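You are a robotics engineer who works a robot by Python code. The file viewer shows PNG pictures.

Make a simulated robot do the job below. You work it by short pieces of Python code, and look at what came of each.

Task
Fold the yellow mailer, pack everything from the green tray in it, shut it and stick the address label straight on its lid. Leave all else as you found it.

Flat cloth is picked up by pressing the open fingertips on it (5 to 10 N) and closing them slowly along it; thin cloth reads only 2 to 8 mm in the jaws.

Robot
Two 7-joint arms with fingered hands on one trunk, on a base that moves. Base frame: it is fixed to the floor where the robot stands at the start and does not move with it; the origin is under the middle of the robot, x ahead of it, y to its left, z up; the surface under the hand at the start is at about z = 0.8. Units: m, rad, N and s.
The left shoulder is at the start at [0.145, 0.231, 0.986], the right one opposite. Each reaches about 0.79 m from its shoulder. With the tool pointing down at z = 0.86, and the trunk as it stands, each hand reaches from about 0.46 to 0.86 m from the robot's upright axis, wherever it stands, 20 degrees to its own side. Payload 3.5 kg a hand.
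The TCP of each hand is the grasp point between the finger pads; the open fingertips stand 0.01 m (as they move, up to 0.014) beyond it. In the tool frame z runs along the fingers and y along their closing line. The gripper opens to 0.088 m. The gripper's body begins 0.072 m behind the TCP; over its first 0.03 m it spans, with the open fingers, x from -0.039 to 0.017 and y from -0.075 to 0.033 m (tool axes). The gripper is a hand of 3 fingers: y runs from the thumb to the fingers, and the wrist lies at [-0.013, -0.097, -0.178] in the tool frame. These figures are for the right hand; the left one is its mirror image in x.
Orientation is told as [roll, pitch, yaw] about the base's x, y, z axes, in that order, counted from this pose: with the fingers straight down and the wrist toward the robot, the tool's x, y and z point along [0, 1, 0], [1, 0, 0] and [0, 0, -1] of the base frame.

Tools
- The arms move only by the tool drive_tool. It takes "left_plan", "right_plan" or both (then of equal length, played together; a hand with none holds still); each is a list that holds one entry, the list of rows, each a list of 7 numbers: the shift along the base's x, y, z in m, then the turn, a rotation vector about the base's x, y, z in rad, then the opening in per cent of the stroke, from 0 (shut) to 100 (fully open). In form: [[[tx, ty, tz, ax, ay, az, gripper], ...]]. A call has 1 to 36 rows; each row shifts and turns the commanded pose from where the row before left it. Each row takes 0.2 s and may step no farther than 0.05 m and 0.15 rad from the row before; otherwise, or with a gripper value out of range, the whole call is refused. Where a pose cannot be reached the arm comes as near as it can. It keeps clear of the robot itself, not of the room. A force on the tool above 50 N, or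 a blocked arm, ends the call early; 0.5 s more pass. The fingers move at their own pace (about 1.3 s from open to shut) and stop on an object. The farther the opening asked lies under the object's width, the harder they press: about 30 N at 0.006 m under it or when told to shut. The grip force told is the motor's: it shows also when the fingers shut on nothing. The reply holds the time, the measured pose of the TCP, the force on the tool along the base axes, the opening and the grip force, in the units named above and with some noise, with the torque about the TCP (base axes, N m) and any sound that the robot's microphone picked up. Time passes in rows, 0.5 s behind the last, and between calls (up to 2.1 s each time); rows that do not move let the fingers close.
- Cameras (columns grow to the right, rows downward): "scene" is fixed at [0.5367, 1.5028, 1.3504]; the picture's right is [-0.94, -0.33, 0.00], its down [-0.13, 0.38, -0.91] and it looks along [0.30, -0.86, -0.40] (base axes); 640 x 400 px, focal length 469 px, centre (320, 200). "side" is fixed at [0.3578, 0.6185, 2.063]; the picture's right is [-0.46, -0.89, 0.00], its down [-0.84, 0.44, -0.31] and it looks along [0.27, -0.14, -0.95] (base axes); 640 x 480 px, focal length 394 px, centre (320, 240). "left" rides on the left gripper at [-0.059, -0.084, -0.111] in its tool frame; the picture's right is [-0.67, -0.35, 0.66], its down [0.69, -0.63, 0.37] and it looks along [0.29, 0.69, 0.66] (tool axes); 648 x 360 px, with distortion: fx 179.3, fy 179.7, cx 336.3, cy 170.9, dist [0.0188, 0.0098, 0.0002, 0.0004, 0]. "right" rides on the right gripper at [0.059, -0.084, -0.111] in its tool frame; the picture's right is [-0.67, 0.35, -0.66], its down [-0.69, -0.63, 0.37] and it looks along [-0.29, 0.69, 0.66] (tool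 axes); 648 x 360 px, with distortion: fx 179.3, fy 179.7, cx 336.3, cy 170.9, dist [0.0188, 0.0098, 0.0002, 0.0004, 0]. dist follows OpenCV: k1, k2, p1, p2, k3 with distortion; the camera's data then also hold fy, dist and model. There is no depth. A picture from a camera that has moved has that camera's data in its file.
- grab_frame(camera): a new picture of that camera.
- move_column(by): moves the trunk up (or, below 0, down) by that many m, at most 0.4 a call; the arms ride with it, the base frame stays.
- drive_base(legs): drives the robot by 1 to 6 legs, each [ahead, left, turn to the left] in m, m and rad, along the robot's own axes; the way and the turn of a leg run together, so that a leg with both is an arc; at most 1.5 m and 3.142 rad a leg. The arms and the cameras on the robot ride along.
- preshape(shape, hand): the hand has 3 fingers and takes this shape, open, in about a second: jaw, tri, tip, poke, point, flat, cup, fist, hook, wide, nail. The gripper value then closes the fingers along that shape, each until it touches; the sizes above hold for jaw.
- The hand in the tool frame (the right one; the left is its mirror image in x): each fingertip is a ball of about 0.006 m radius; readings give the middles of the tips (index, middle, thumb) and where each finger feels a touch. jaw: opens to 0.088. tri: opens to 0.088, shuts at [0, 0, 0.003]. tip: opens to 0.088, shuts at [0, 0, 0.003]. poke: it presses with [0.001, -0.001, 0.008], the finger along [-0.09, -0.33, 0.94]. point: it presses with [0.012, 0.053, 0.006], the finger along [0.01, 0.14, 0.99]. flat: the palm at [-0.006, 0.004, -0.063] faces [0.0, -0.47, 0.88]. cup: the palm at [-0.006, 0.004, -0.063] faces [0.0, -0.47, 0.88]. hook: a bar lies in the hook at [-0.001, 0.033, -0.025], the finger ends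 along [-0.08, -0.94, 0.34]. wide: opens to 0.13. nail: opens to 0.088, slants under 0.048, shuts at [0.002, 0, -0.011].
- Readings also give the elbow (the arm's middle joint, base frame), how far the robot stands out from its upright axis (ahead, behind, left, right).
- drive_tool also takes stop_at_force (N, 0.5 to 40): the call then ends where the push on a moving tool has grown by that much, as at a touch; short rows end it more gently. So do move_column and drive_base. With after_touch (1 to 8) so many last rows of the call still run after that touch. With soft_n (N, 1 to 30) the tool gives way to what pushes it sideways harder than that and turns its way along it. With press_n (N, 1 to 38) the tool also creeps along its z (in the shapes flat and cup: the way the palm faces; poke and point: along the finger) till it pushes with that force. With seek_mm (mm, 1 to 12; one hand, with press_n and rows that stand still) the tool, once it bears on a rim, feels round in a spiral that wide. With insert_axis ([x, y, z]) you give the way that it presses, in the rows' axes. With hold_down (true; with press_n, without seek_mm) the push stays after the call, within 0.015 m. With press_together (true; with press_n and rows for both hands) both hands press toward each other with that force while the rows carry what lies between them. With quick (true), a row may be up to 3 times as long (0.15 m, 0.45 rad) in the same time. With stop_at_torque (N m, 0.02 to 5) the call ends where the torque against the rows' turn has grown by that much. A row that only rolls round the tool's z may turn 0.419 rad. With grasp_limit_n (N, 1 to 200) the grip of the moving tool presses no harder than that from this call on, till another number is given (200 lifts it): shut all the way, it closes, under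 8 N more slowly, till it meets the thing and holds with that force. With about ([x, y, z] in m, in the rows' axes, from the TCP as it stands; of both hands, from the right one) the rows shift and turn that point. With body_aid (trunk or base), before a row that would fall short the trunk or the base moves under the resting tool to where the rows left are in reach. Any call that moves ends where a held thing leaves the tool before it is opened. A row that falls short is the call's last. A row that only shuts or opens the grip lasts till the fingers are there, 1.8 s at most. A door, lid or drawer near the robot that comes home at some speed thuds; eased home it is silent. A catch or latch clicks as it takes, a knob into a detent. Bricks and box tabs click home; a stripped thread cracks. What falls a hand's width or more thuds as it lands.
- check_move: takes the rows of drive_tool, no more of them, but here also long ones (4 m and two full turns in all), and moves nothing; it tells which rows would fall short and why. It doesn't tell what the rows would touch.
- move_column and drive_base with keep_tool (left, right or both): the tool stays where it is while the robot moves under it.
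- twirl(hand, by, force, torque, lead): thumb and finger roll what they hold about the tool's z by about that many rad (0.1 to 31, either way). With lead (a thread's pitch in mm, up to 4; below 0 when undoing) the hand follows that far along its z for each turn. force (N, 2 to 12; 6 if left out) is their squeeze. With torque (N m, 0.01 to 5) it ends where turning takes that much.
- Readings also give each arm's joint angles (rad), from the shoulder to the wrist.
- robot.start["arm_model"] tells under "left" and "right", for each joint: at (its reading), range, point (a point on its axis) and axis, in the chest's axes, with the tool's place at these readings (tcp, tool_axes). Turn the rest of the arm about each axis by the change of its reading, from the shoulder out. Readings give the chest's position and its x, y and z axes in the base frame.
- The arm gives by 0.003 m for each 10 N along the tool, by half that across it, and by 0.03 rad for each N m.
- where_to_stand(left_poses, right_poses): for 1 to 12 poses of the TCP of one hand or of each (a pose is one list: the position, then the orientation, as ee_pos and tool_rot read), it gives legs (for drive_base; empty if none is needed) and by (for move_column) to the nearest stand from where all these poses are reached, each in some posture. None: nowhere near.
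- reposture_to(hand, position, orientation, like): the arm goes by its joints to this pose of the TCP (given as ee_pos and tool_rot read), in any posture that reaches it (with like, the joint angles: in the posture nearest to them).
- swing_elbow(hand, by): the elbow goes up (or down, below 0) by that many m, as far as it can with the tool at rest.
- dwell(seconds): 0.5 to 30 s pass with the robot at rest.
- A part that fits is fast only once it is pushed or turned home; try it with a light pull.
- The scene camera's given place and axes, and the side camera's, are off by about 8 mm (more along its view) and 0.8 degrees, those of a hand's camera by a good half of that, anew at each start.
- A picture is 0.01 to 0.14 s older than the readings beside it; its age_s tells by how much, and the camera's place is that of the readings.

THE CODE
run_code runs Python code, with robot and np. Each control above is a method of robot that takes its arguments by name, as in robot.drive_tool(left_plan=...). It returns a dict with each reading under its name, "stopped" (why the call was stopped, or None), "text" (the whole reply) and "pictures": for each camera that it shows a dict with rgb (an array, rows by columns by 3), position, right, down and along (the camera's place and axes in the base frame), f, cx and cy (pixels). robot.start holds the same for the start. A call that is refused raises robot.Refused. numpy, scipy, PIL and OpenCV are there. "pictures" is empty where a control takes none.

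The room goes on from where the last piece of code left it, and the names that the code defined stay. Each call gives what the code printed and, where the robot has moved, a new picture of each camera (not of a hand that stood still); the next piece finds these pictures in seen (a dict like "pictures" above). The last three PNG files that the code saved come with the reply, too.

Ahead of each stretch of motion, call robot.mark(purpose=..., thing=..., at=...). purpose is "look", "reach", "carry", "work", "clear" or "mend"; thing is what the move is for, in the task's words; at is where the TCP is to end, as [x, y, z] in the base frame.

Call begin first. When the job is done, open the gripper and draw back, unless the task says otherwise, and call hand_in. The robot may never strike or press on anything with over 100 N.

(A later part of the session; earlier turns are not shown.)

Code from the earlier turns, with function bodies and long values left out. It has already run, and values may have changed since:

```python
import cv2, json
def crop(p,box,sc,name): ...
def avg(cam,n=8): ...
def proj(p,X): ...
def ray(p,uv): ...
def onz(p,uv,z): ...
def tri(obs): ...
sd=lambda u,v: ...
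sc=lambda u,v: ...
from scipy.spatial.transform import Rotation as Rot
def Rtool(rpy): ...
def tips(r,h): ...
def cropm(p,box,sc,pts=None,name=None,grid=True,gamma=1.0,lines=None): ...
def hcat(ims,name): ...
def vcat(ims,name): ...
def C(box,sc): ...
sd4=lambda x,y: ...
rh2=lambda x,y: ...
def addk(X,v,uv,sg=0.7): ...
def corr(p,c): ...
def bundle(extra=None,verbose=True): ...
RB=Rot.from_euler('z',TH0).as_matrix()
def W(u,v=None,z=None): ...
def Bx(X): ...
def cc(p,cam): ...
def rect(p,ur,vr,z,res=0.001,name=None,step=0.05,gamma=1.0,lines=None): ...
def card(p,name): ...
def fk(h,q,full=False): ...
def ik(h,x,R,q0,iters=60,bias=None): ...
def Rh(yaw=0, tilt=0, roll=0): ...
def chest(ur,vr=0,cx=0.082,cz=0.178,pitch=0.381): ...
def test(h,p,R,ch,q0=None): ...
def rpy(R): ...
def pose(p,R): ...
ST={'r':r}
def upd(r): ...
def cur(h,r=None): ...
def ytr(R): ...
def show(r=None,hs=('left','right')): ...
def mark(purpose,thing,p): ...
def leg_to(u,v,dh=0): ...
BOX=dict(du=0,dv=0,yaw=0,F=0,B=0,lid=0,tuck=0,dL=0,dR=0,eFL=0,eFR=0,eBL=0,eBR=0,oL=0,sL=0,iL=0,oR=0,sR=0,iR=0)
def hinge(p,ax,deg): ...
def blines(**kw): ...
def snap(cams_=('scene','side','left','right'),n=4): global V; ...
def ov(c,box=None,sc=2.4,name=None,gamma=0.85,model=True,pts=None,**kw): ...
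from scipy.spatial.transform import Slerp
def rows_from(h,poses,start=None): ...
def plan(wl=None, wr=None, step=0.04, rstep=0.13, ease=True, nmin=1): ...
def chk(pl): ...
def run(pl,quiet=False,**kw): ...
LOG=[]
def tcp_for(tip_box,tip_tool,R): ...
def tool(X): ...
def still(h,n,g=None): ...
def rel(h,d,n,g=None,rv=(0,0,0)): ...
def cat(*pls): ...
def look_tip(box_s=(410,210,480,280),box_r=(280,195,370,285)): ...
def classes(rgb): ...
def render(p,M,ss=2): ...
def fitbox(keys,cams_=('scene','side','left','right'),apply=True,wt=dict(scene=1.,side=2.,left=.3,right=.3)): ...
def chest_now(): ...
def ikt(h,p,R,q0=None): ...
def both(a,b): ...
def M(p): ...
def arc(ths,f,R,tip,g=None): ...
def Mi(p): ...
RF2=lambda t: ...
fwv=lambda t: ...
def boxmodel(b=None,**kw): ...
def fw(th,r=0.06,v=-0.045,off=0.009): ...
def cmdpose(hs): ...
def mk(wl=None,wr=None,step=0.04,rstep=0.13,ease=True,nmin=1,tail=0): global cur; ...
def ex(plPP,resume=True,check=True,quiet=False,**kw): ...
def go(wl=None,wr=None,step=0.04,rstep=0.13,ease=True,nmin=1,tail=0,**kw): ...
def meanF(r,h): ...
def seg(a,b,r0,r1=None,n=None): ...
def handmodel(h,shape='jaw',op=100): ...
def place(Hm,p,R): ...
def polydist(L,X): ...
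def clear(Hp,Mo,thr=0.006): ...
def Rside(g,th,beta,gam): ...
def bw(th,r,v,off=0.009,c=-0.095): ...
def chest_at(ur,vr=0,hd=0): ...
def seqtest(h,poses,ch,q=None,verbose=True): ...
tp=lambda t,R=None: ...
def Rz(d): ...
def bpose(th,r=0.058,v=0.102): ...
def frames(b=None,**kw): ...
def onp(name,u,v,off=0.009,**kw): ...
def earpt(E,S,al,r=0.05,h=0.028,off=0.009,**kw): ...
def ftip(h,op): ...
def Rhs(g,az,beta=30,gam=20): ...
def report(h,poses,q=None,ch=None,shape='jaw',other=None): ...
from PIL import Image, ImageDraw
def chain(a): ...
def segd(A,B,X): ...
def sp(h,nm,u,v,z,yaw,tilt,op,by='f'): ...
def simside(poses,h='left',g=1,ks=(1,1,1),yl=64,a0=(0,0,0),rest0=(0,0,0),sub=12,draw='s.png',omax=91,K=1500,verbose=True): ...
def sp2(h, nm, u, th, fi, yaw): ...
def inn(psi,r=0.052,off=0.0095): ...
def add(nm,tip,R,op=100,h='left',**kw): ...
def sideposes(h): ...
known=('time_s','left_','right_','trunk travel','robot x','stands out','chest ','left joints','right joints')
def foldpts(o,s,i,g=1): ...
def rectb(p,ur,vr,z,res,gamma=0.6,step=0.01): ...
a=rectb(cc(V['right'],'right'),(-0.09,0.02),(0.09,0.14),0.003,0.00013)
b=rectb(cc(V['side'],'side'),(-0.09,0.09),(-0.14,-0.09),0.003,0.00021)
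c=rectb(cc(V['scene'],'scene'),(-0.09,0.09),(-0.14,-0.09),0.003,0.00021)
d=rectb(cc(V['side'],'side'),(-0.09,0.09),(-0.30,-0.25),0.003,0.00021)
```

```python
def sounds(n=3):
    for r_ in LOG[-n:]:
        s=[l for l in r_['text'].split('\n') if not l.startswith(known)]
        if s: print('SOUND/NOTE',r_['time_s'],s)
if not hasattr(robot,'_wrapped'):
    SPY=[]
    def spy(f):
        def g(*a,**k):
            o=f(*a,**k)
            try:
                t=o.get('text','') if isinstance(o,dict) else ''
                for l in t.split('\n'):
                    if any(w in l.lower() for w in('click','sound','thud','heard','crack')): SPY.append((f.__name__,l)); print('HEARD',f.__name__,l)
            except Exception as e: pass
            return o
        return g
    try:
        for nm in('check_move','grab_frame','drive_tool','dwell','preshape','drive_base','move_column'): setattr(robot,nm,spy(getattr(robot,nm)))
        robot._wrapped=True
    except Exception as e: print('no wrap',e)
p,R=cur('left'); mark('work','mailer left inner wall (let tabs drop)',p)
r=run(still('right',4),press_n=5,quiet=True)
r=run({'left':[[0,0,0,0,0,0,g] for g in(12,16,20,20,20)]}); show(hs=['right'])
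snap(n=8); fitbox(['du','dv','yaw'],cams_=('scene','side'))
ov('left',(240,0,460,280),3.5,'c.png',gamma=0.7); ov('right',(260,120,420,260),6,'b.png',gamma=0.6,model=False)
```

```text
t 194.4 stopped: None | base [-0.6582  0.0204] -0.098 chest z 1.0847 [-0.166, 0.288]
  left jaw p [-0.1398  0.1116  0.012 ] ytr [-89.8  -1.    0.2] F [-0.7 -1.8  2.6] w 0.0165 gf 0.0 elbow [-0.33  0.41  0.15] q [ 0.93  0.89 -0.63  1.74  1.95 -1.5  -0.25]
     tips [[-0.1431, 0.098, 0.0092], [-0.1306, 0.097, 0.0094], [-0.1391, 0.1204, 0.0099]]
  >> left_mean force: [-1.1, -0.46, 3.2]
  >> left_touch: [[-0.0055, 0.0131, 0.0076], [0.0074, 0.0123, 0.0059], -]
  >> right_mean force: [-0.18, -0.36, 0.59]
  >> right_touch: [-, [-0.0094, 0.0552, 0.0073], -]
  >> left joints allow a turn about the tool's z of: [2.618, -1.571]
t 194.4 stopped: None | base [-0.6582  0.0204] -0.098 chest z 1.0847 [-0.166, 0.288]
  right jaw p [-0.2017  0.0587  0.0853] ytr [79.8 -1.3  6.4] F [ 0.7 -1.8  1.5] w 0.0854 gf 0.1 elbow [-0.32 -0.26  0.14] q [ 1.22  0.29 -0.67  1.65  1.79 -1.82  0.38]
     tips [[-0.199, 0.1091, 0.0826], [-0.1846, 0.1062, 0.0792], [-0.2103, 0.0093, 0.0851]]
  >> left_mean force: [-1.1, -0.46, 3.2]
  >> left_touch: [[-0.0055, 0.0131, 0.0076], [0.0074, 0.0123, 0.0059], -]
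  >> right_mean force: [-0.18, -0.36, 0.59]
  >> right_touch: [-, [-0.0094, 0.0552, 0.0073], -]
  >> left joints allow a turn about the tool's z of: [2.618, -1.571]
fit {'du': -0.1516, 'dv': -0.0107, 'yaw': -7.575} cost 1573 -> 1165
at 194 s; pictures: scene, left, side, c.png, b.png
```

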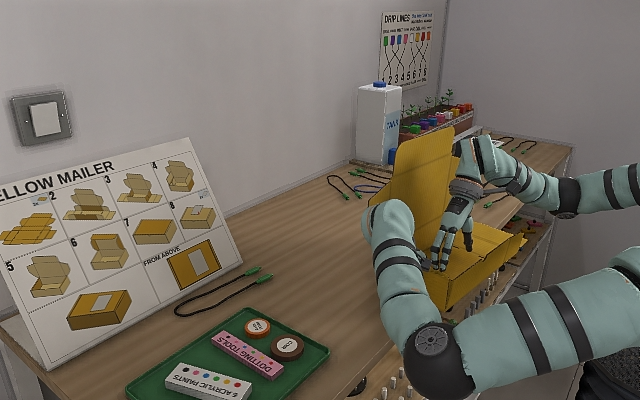

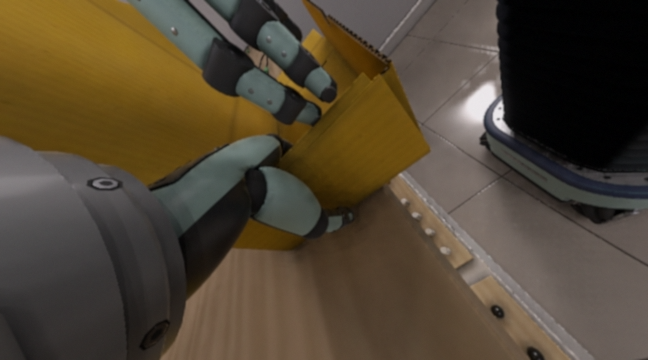

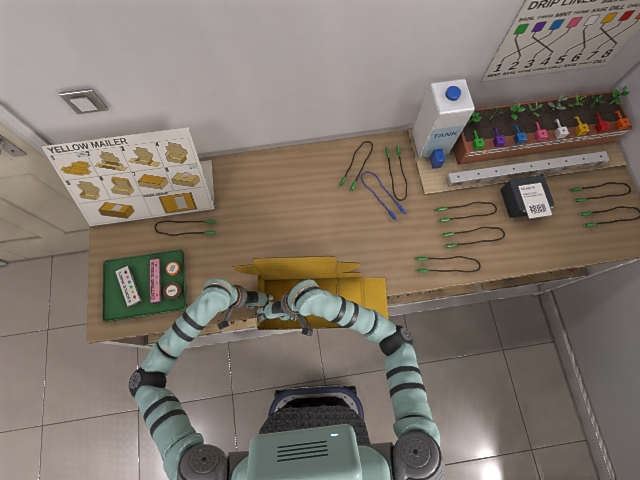

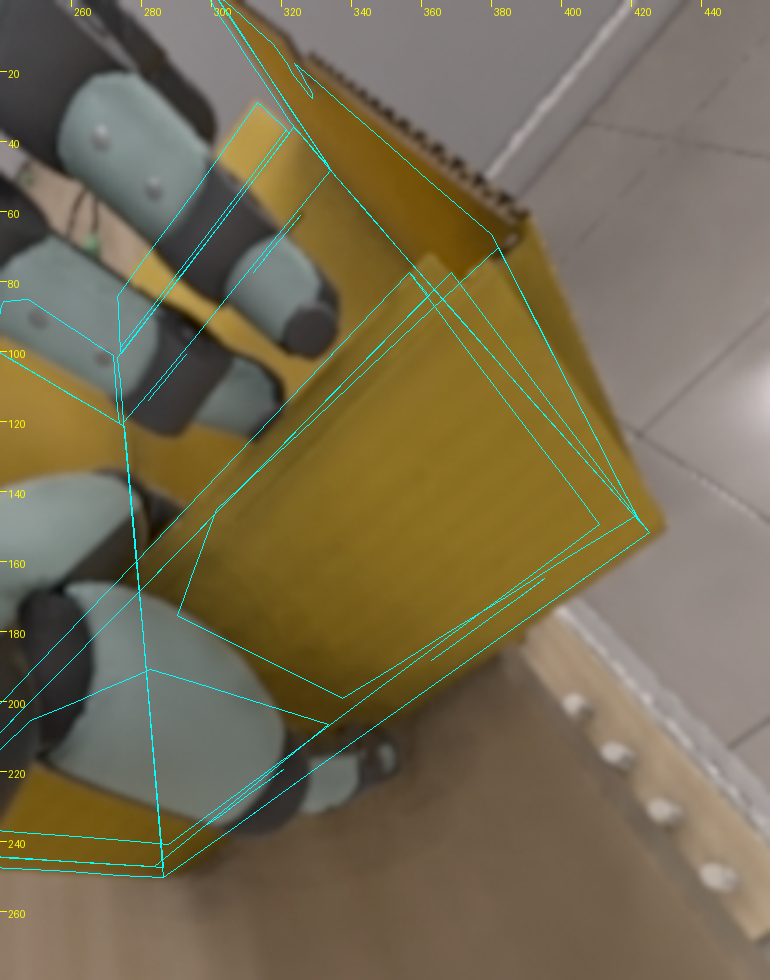

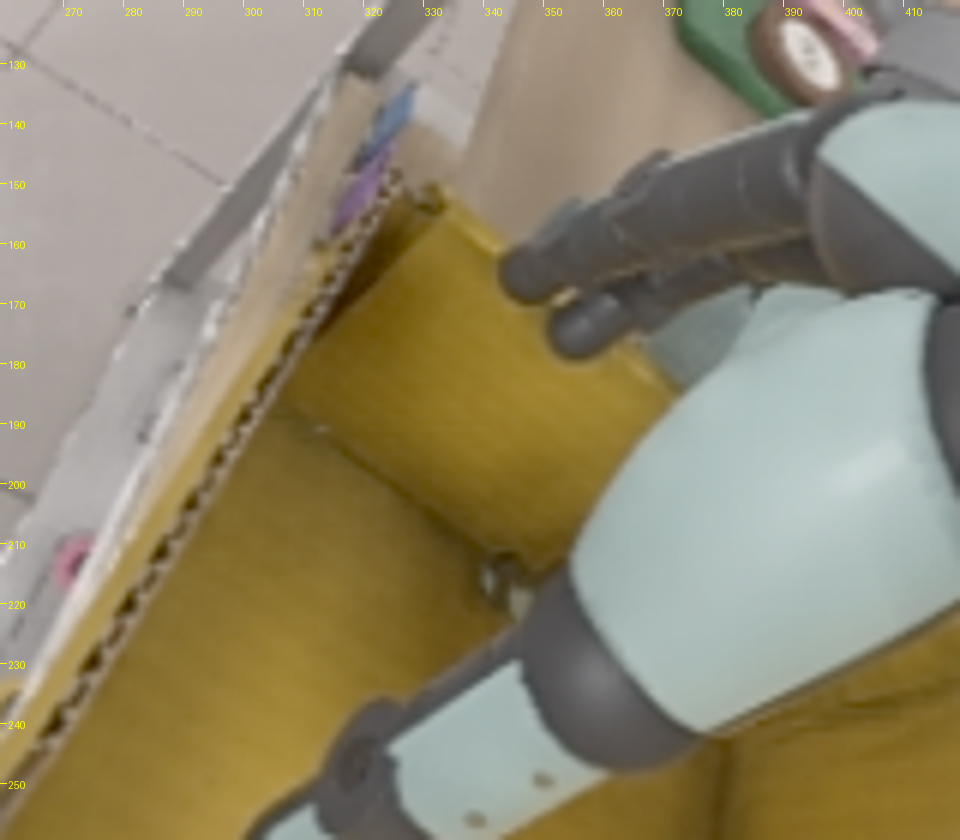

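```python
p,R=cur('left'); pr,Rr_=cur('right')
mark('clear','mailer left wall (check that the tabs hold)',p+[0,-0.004,0.003])
r=go(wl=[(p+[0,-0.002,0.0035],R,30),(p+[0,-0.005,0.0035],R,45)],wr=[(pr+[0,-0.002,0.006],Rr_,100),(pr+[0,-0.004,0.012],Rr_,100)],step=0.002,tail=1)
snap(n=8); fitbox(['du','dv','yaw','B','lid'],cams_=('scene','side'))
ov('left',(240,0,460,280),3.5,'c.png',gamma=0.7); ov('right',(260,120,420,260),6,'b.png',gamma=0.6,model=False); ov('scene',(370,110,550,320),4.6,'a.png')
```

```text
t 197.2 stopped: None | base [-0.6582  0.0204] -0.098 chest z 1.0847 [-0.166, 0.288]
  left jaw p [-0.1399  0.1064  0.0153] ytr [-89.8  -1.    0.1] F [-1.3 -0.8  0. ] w 0.0262 gf 0.8 elbow [-0.32  0.41  0.15] q [ 0.95  0.88 -0.64  1.74  1.95 -1.51 -0.23]
     tips [[-0.1438, 0.0868, 0.0112], [-0.1309, 0.0847, 0.0119], [-0.1397, 0.123, 0.0138]]
  right jaw p [-0.2023  0.0534  0.099 ] ytr [79.8 -1.4  6.4] F [-0.1  0.2 -0.4] w 0.0848 gf 0.1 elbow [-0.32 -0.26  0.15] q [ 1.24  0.31 -0.66  1.67  1.83 -1.83  0.41]
     tips [[-0.1995, 0.1037, 0.0962], [-0.1854, 0.1016, 0.0929], [-0.2108, 0.0039, 0.0989]]
  >> left_touch: [[-0.0052, 0.0141, 0.0046], -, [-0.0005, -0.0108, 0.0022]]
  >> left joints allow a turn about the tool's z of: [2.618, -1.396]
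  >> right joints allow a turn about the tool's z of: [2.269, -1.222]
fit {'du': -0.1487, 'dv': -0.007, 'yaw': -7.3971, 'B': 86.8044, 'lid': -1.6554} cost 6295 -> 1000
at 197 s; pictures: scene, right, left, side, c.png, b.png, a.png
```

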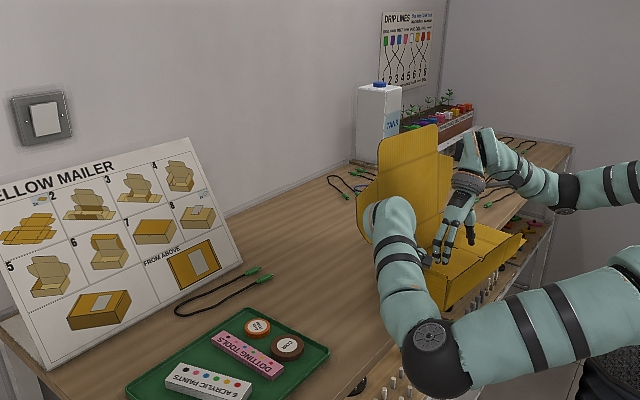

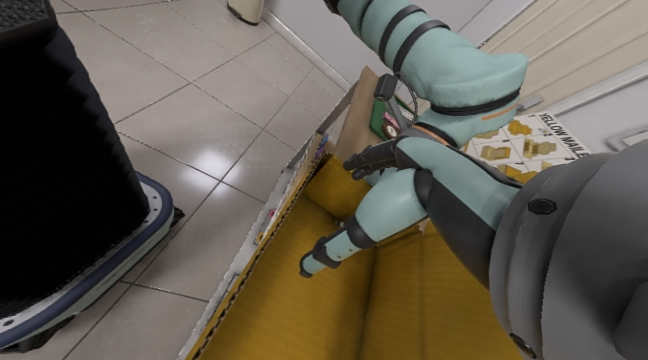

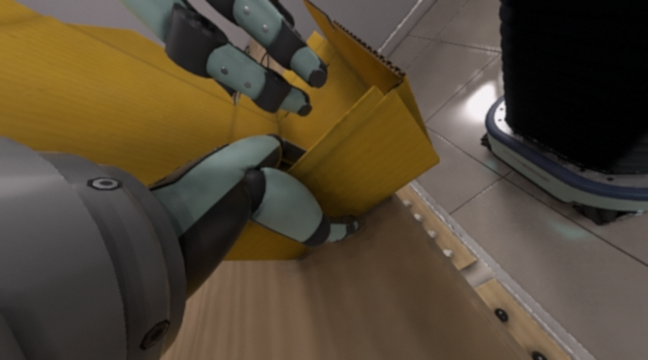

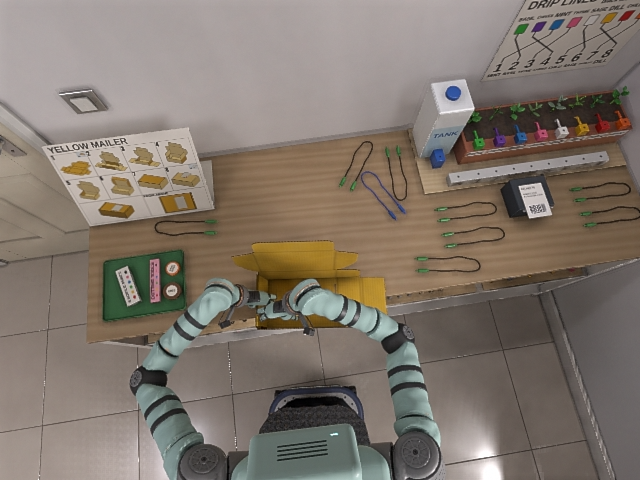

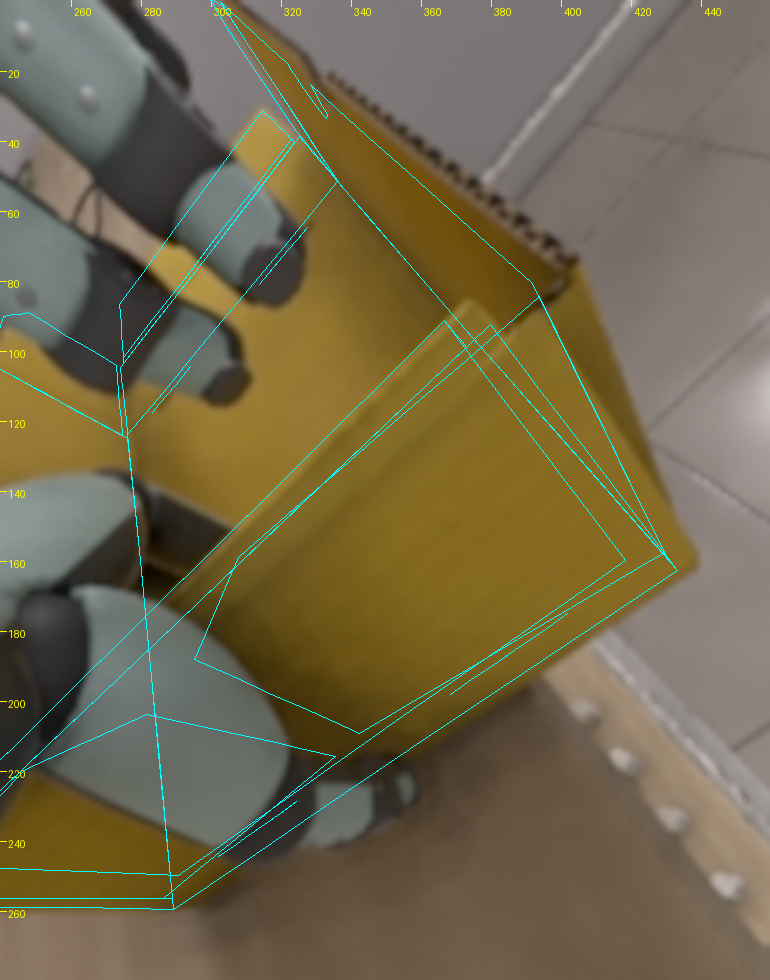

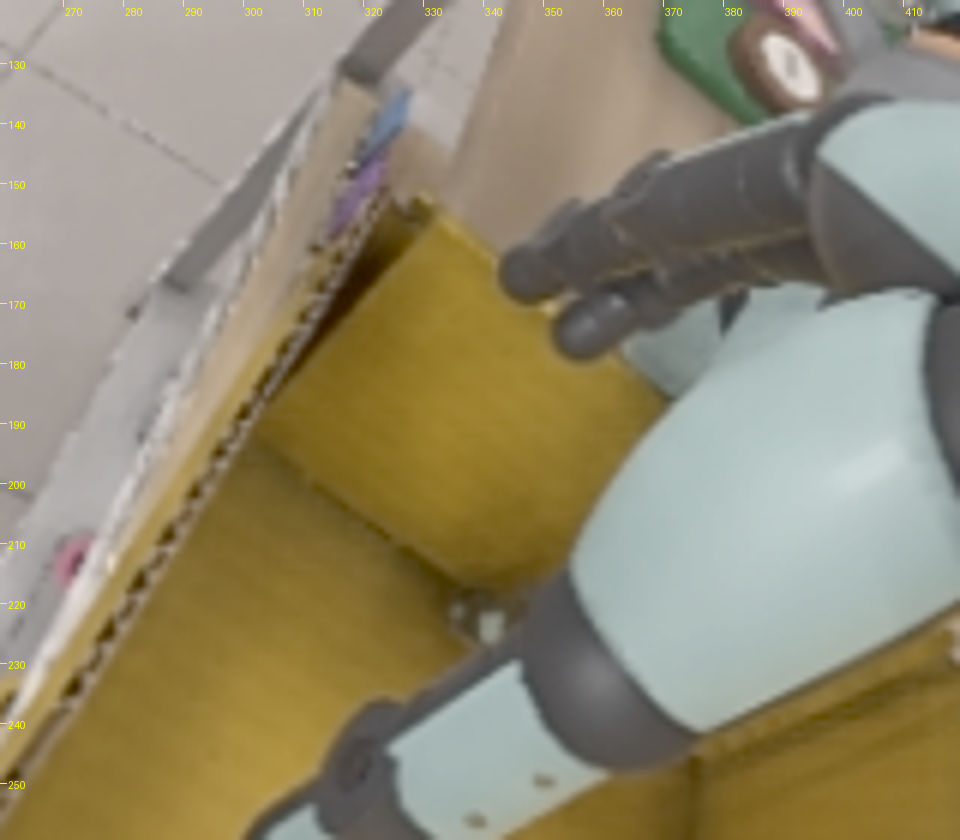

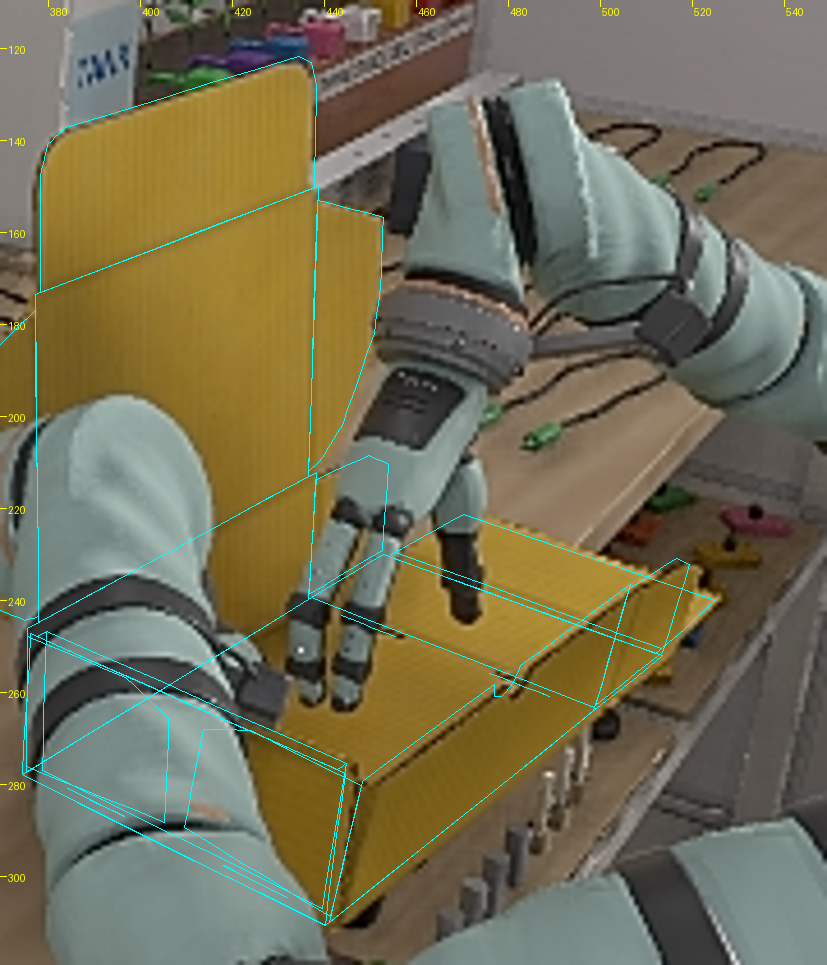

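```python
BOX.update(du=-0.155,dv=-0.008,B=81,lid=2,F=83,sL=65,iL=105,oL=88)
fitbox(['du','dv','yaw','B','lid','F'])
ov('left',(240,0,460,280),3.5,'c.png',gamma=0.7); ov('right',(160,100,460,360),3.5,'b.png',gamma=0.6); ov('scene',(370,110,550,320),4.6,'a.png')
P=[]
for roll in(-24,24):
    R=Rz(-3)@Rot.from_euler('y',roll,degrees=True).as_matrix()@Rh(-90,0,0)
    P.append(('roll%d'%roll,M((0.02,0.1235,0.022)),R,12,{})); print(roll,'wrist',(P[-1][1]+R@np.array([0.013,-0.097,-0.178])).round(3))
for x in P: report('left',[x],other=place(handmodel('right','jaw',100),*cur('right')))
```

```text
fit {'du': -0.1521, 'dv': -0.0065, 'yaw': -7.4919, 'B': 82.2176, 'lid': 3.2524, 'F': 85.7182} cost 3208 -> 2044
-24 wrist [-0.172  0.213  0.19 ]
24 wrist [-0.027  0.206  0.179]
roll-24 p [-0.116  0.113  0.022] e 0.0 [ 0.78  0.89 -0.51  1.93  1.58 -1.3  -0.46] elb [-0.35  0.43  0.12] m 0.58 {'index-eBL': -2, 'index-oL': 4, 'index-iL': -8, 'index-table': 12, 'middle-eBL': -3, 'middle-oL': 3, 'middle-iL': -7, 'thumb-table': 15, 'palm-sL': -1, 'palm-iL': -1}  hands 9
roll24 p [-0.116  0.113  0.022] e 0.0 [ 1.2   0.76 -0.8   1.17  2.5  -1.87 -0.25] elb [-0.27  0.35  0.18] m 0.36 {'index-eBL': -2, 'index-oL': 4, 'index-iL': -7, 'middle-eBL': -3, 'middle-oL': 3, 'middle-iL': -6, 'middle-table': 10, 'thumb-table': 15, 'palm-dL': -1, 'palm-eBL': 0, 'palm-oL': 1, 'palm-sL': -5, 'palm-iL': -5, 'wrist-dL': -16}  hands 69
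at 197 s; pictures: c.png, b.png, a.png
```

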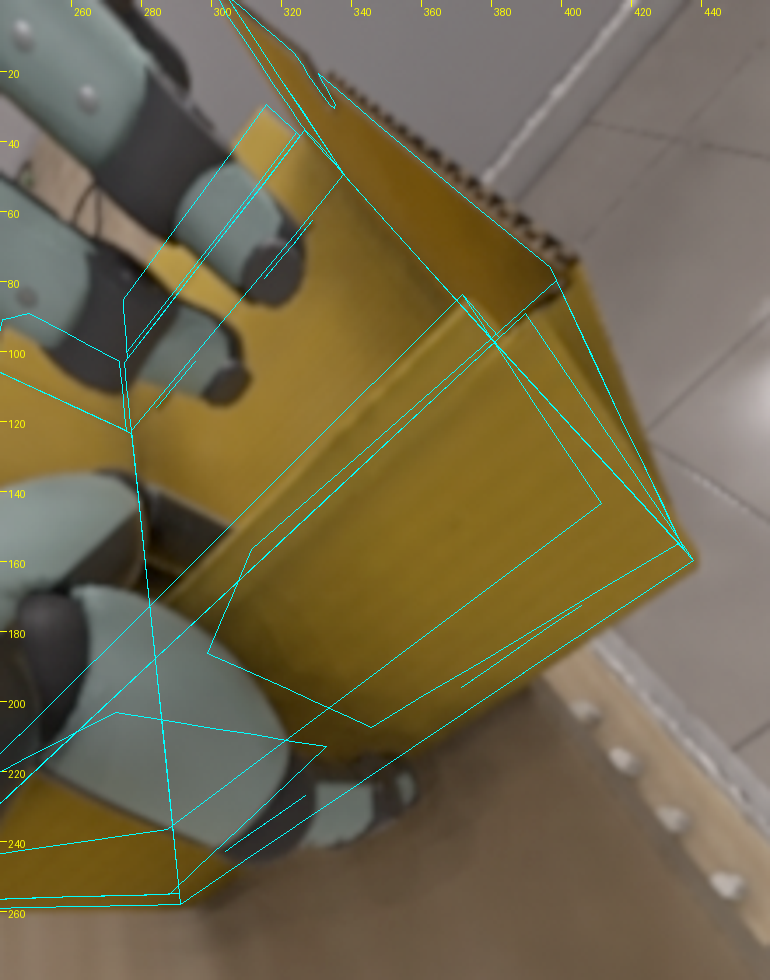

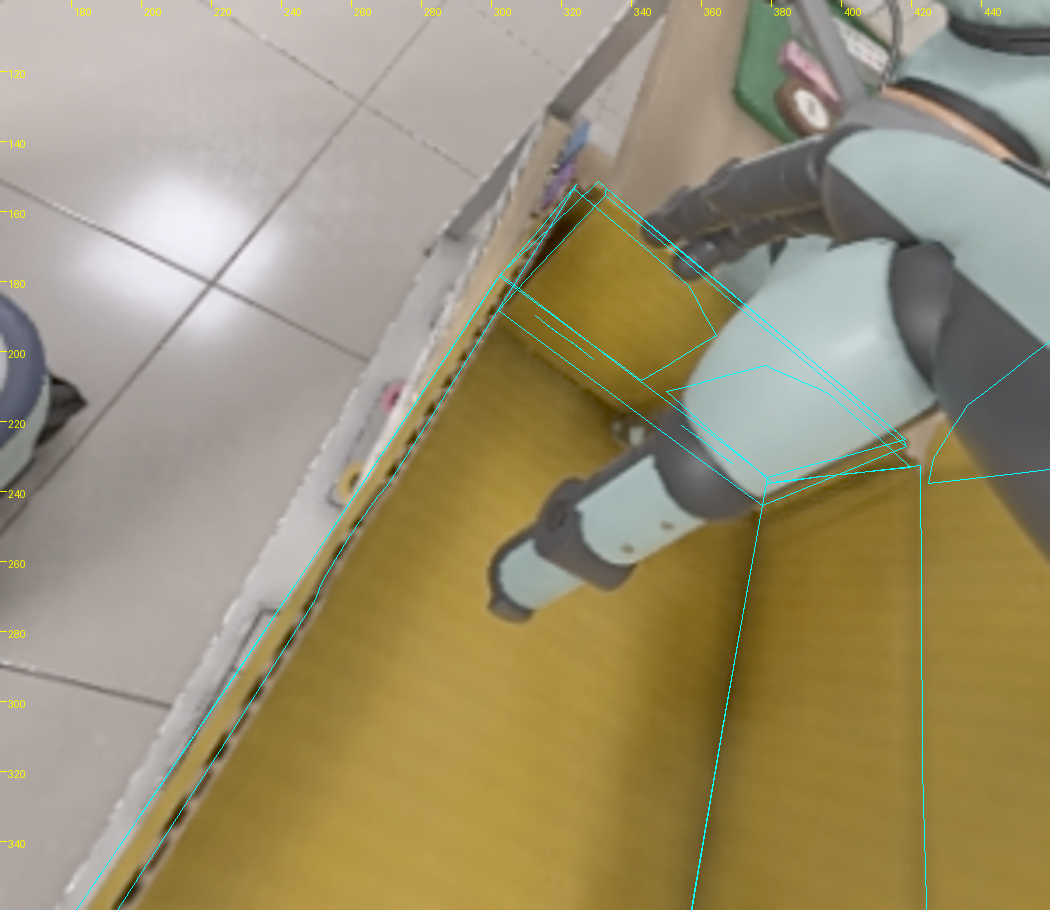

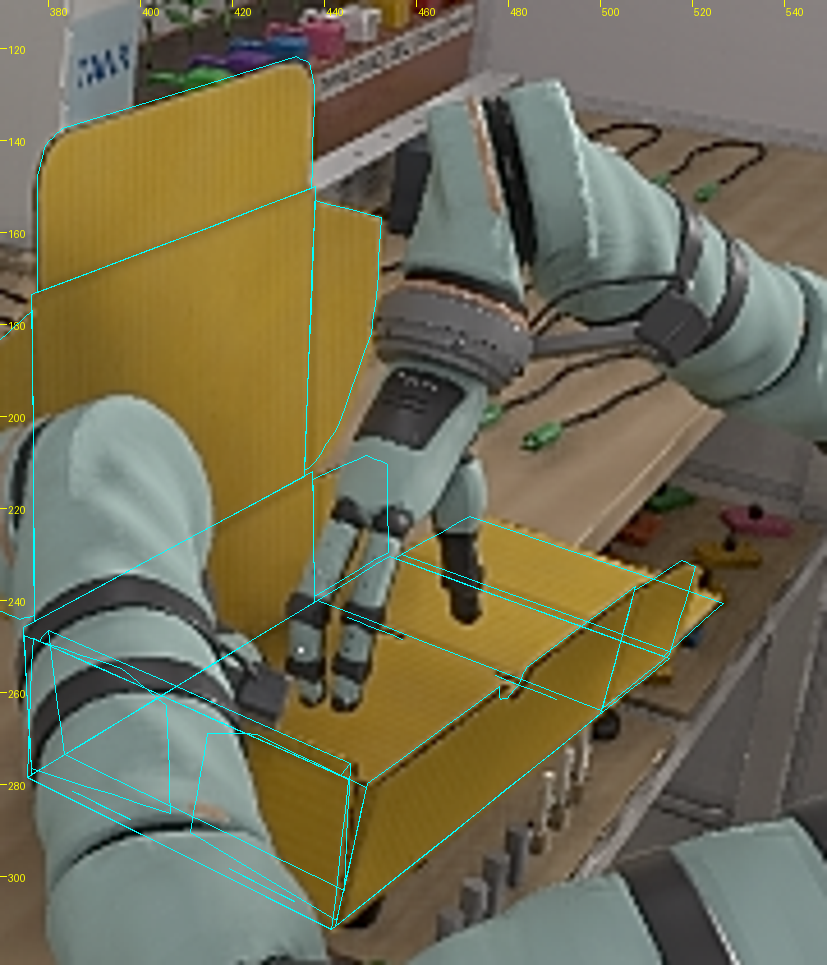

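```python
p,R=cur('left'); pr,Rr_=cur('right')
Rl=Rz(-3.5)@Rot.from_euler('y',-20,degrees=True).as_matrix()@Rh(-90,-1,0)
Rr2=Slerp([0,1],Rot.from_matrix([Rr_,Rhs(-1,10)]))(0.3).as_matrix()
wl=[(p+[0.004,0.002,0.006],Slerp([0,1],Rot.from_matrix([R,Rl]))(0.4).as_matrix(),34),(np.array([-0.131,0.1125,0.0235]),Rl,24)]
wr=[(pr+[-0.004,-0.04,0.025],Rr_,100),(np.array([-0.195,-0.085,0.135]),Rr2,100)]
report('right',[('r',*w,{}) for w in wr],other=place(handmodel('left','jaw',24),wl[1][0],Rl))
mark('mend','mailer left inner wall (regrip to press the tabs home)',np.array([-0.116,0.1155,0.0235]))
r=go(wl=wl,wr=wr,step=0.022,rstep=0.08,quiet=True)
r=go(wl=[(np.array([-0.129,0.1145,0.0235]),Rl,0),(np.array([-0.115,0.1155,0.0235]),Rl,0)],step=0.003,grasp_limit_n=18,tail=1)
snap(n=6); BOX.update(du=-0.125,yaw=-5); fitbox(['du','dv','yaw','B','lid'])
ov('left',(200,0,520,300),3.2,'c.png',gamma=0.7); ov('scene',(330,110,550,330),4.3,'a.png')
```

```text
r p [-0.206  0.013  0.124] e 0.0 [ 1.25  0.43 -0.62  1.76  1.96 -1.88  0.45] elb [-0.32 -0.3   0.16] m 0.75 {}  hands 33
r p [-0.195 -0.085  0.135] e 0.0 [ 1.03  0.67 -0.39  1.79  2.15 -1.76  0.57] elb [-0.37 -0.38  0.14] m 0.72 {}  hands 123
t 202.2 stopped: None | base [-0.6582  0.0204] -0.098 chest z 1.0851 [-0.166, 0.288]
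  left jaw p [-0.1161  0.1143  0.0235] ytr [-93.3  -1.2  19.9] F [-0.4  0.3 -0.6] w 0.0112 gf 18.2 elbow [-0.35  0.42  0.14] q [ 0.84  0.9  -0.54  1.89  1.66 -1.35 -0.42]
     tips [[-0.1195, 0.1036, 0.0192], [-0.1076, 0.1012, 0.0241], [-0.1154, 0.1187, 0.0227]]
  >> left_touch: [[-0.0026, 0.0065, 0.0025], [0.0099, 0.0092, 0.0028], [-0.0009, -0.0021, 0.0013]]
  >> left joints allow a turn about the tool's z of: [3.84, -2.443]
fit {'du': -0.1379, 'dv': -0.0075, 'yaw': -10.5987, 'B': 84.3771, 'lid': 0.6925} cost 12139 -> 2330
at 202 s; pictures: scene, right, left, side, c.png, a.png
```

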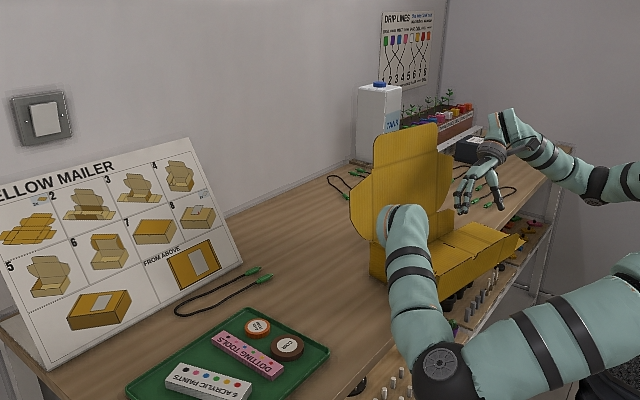

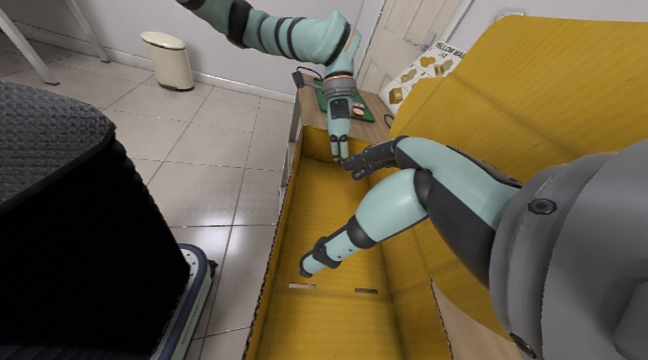

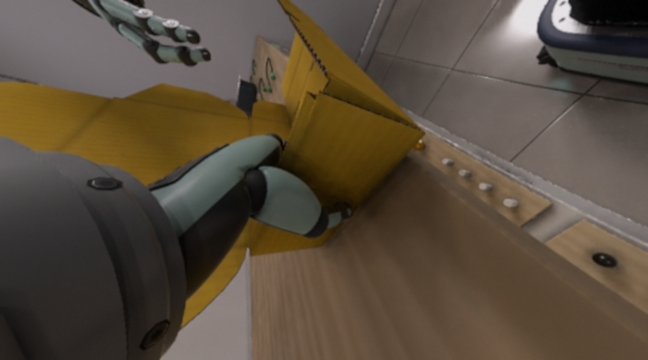

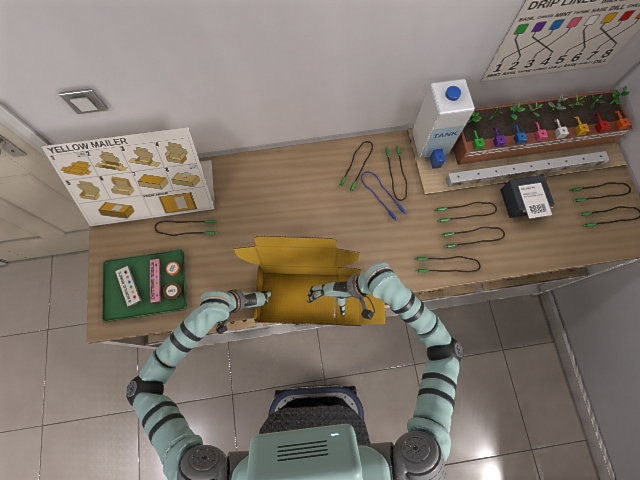

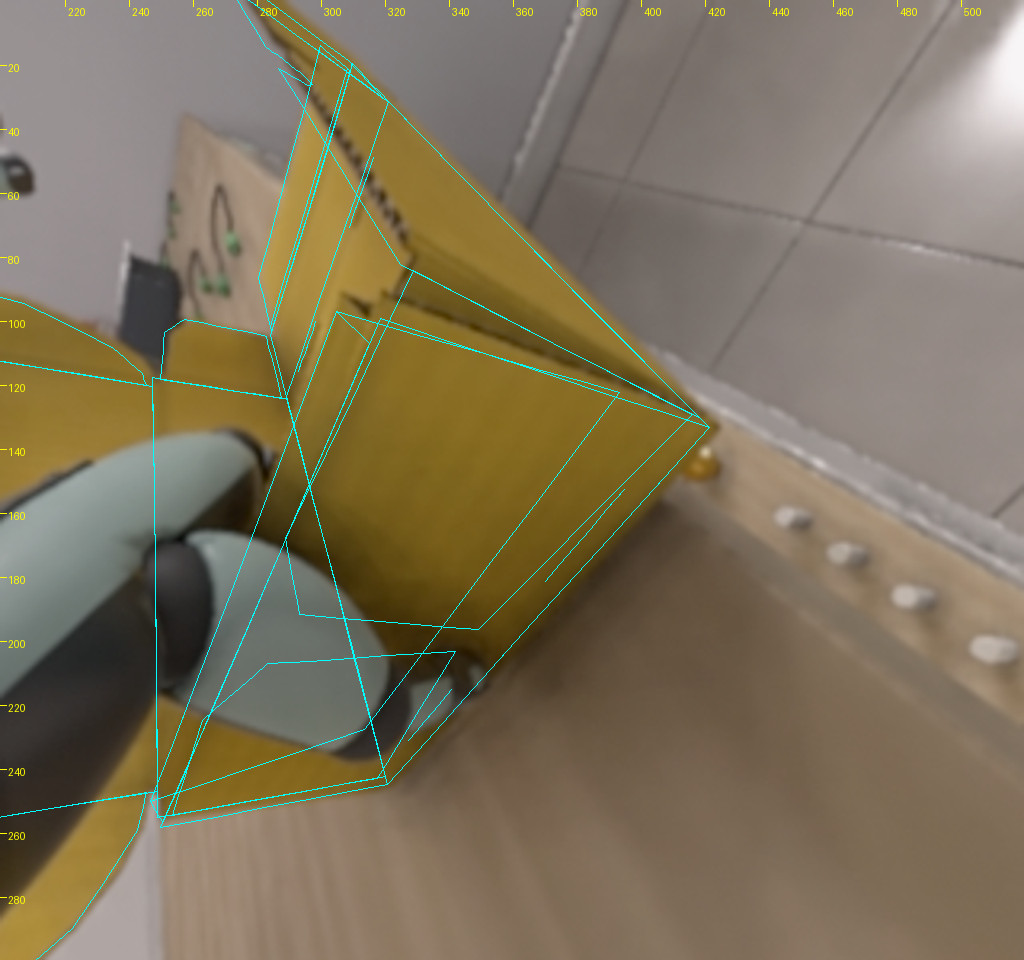

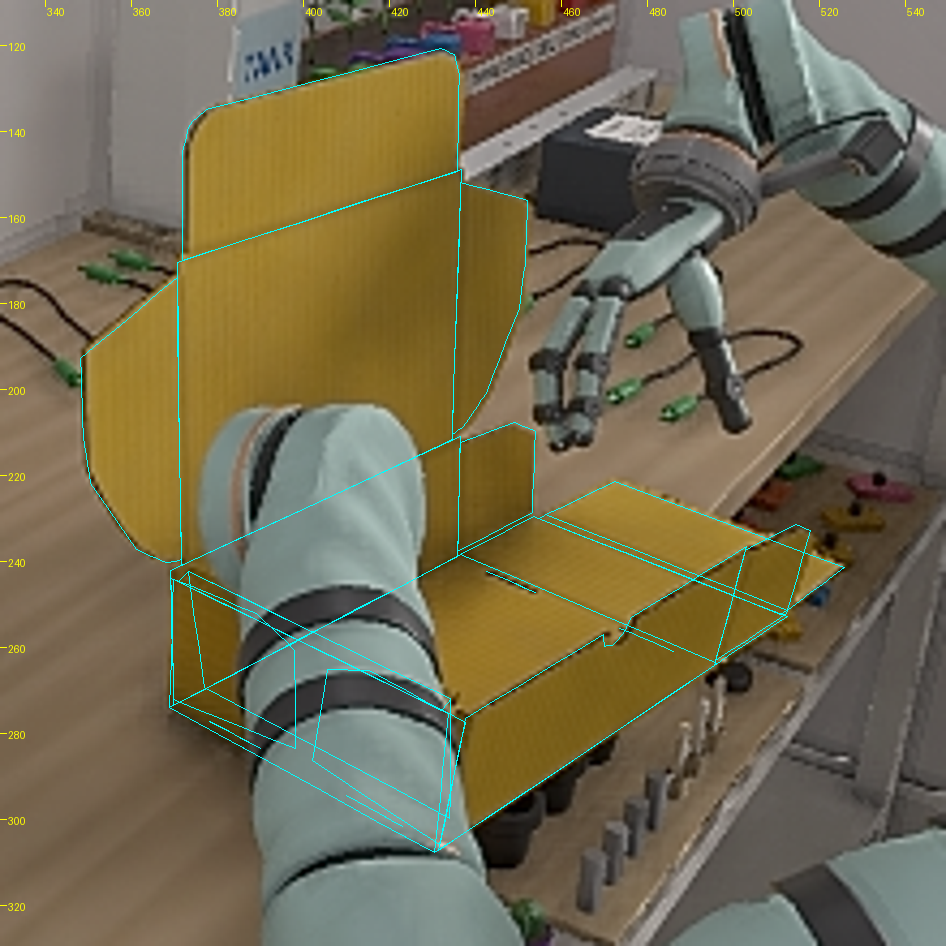

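```python
snap(n=16)
a=rectb(cc(V['right'],'right'),(-0.09,0.09),(-0.135,-0.10),0.003,0.0002,step=0.005)
b=ov('right',(290,115,375,185),10,None,gamma=0.5,model=False)
hcat([a,b],'a.png')
ov('left',(290,60,350,130),13,'c.png',gamma=0.5,model=False)
```

```text
at 202 s; pictures: a.png, c.png
```

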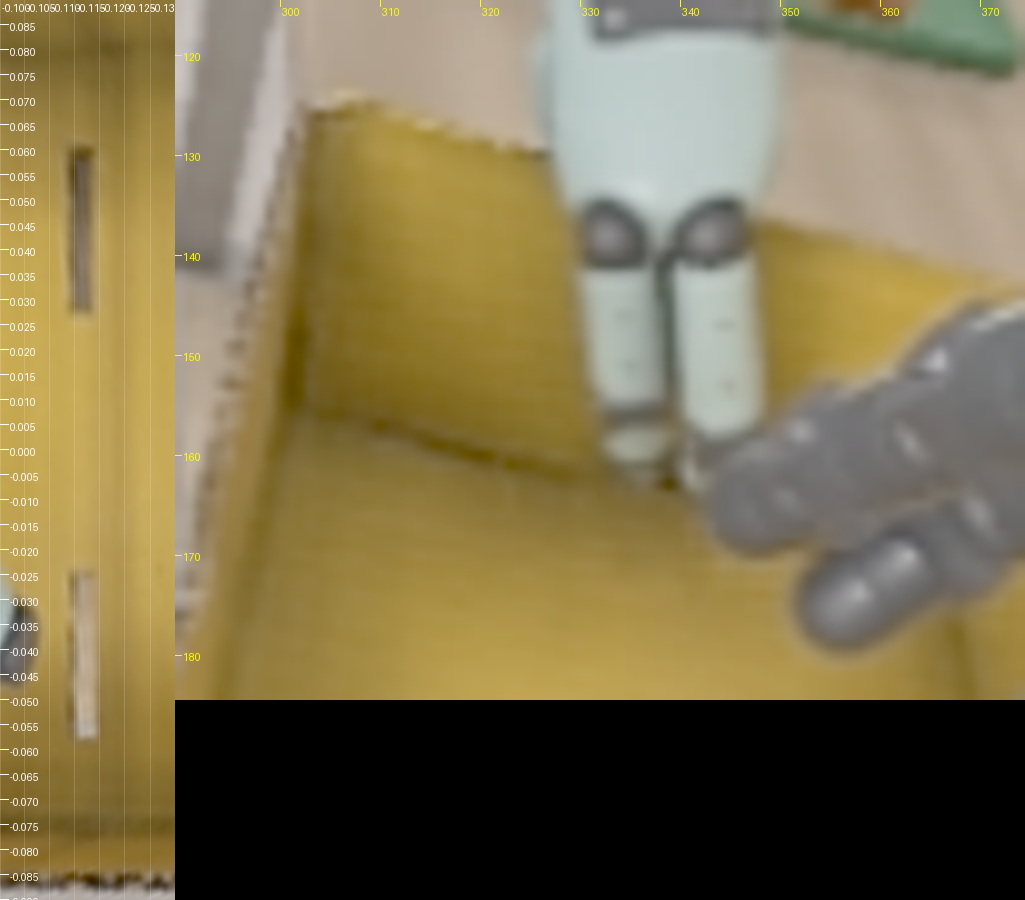

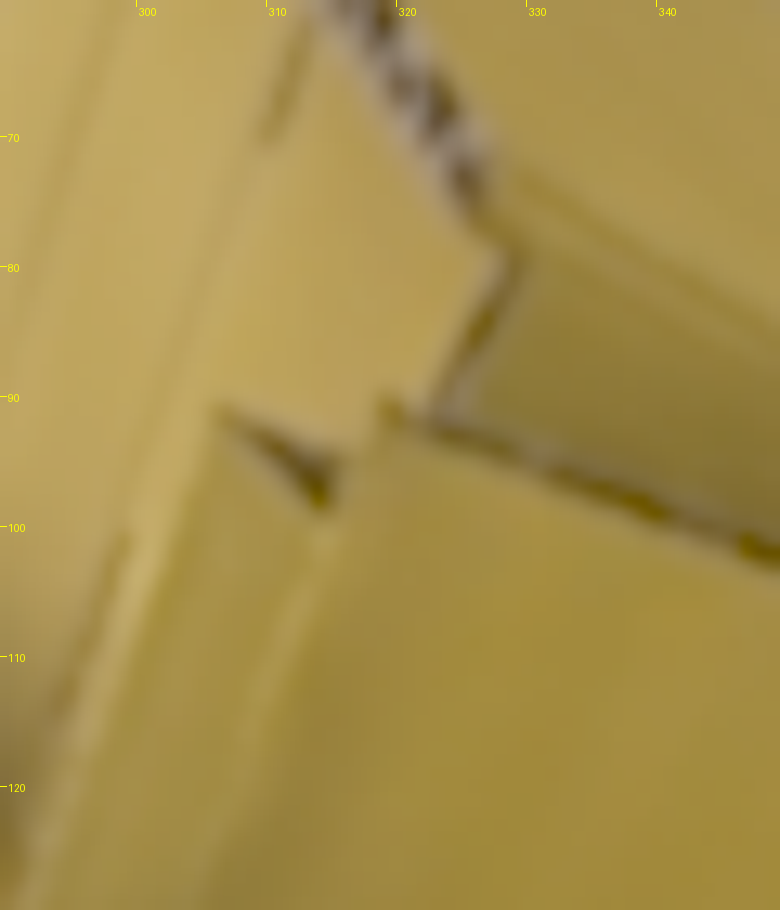

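```python
p,R=cur('left')
mark('work','mailer left inner wall (press top down)',p-[0,0,0.008])
pl=rel('left',(0,0,0),2,0,rv=(0,0,np.radians(-4))); pl=cat(pl,still('left',8,0))
try:
    r=run(pl,grasp_limit_n=8,press_n=36,insert_axis=[0,0,-1])
except robot.Refused as e:
    print('refused',e)
```

```text
t 204.4 stopped: None | base [-0.6582  0.0204] -0.098 chest z 1.0857 [-0.166, 0.288]
  left jaw p [-0.117   0.1118  0.0134] ytr [-97.2  -0.6  20.1] F [ 1.1 -1.8 33.7] w 0.0132 gf 8.1 elbow [-0.35  0.42  0.13] q [ 0.83  0.88 -0.55  1.83  1.71 -1.34 -0.55]
     tips [[-0.121, 0.1049, 0.0111], [-0.1092, 0.0995, 0.0142], [-0.1134, 0.1205, 0.012]]
  >> left_mean force: [1.02, -1.79, 29.67]
  >> left_touch: [[-0.0059, 0.0081, 0.0077], -, [0.0009, -0.0051, 0.0012]]
  >> right_mean force: [-0.05, -0.23, -0.06]
  >> left joints allow a turn about the tool's z of: [3.84, -2.269]
at 204 s; pictures: scene, left, side
```

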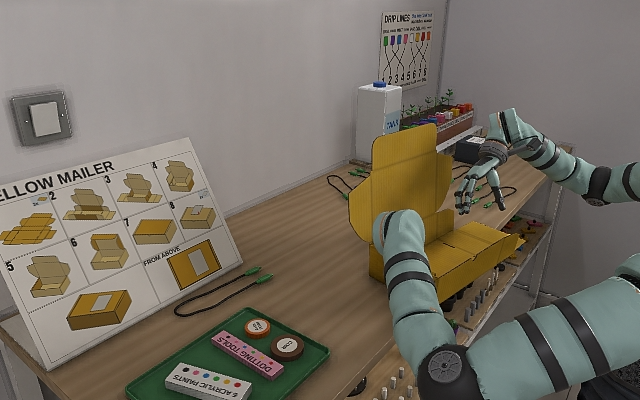

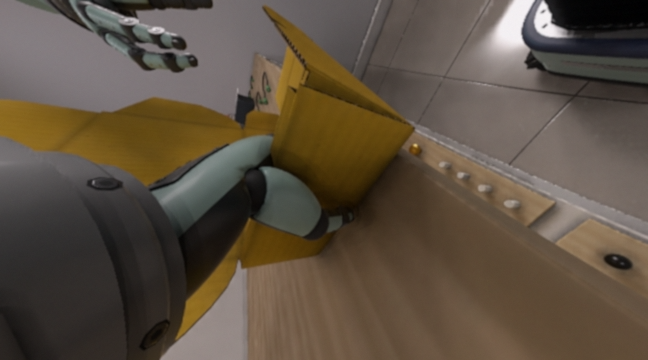

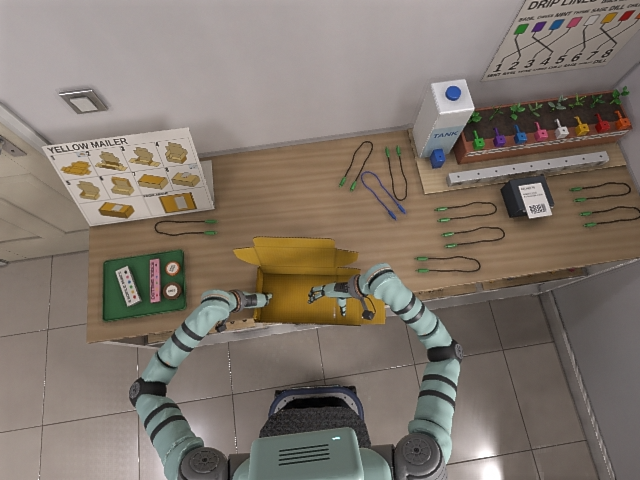

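```python
snap(n=16)
b=ov('right',(290,115,375,185),10,'a.png',gamma=0.5,model=False)
ov('left',(250,50,340,190),7,'c.png',gamma=0.5,model=False)
print(ST['r']['left_wrist_torque'],ST['r']['left_contact_force'])
T_=np.array(ST['r']['left_wrist_torque'])@RB; F_=np.array(ST['r']['left_contact_force'])@RB; print(T_,F_)
```

```text
[0.04, 0.31, 0.11] [0.5, -2.1, 33.7]
[-0.0599  0.3068  0.11  ] [ 1.137 -1.835 33.7  ]
at 204 s; pictures: a.png, c.png
```

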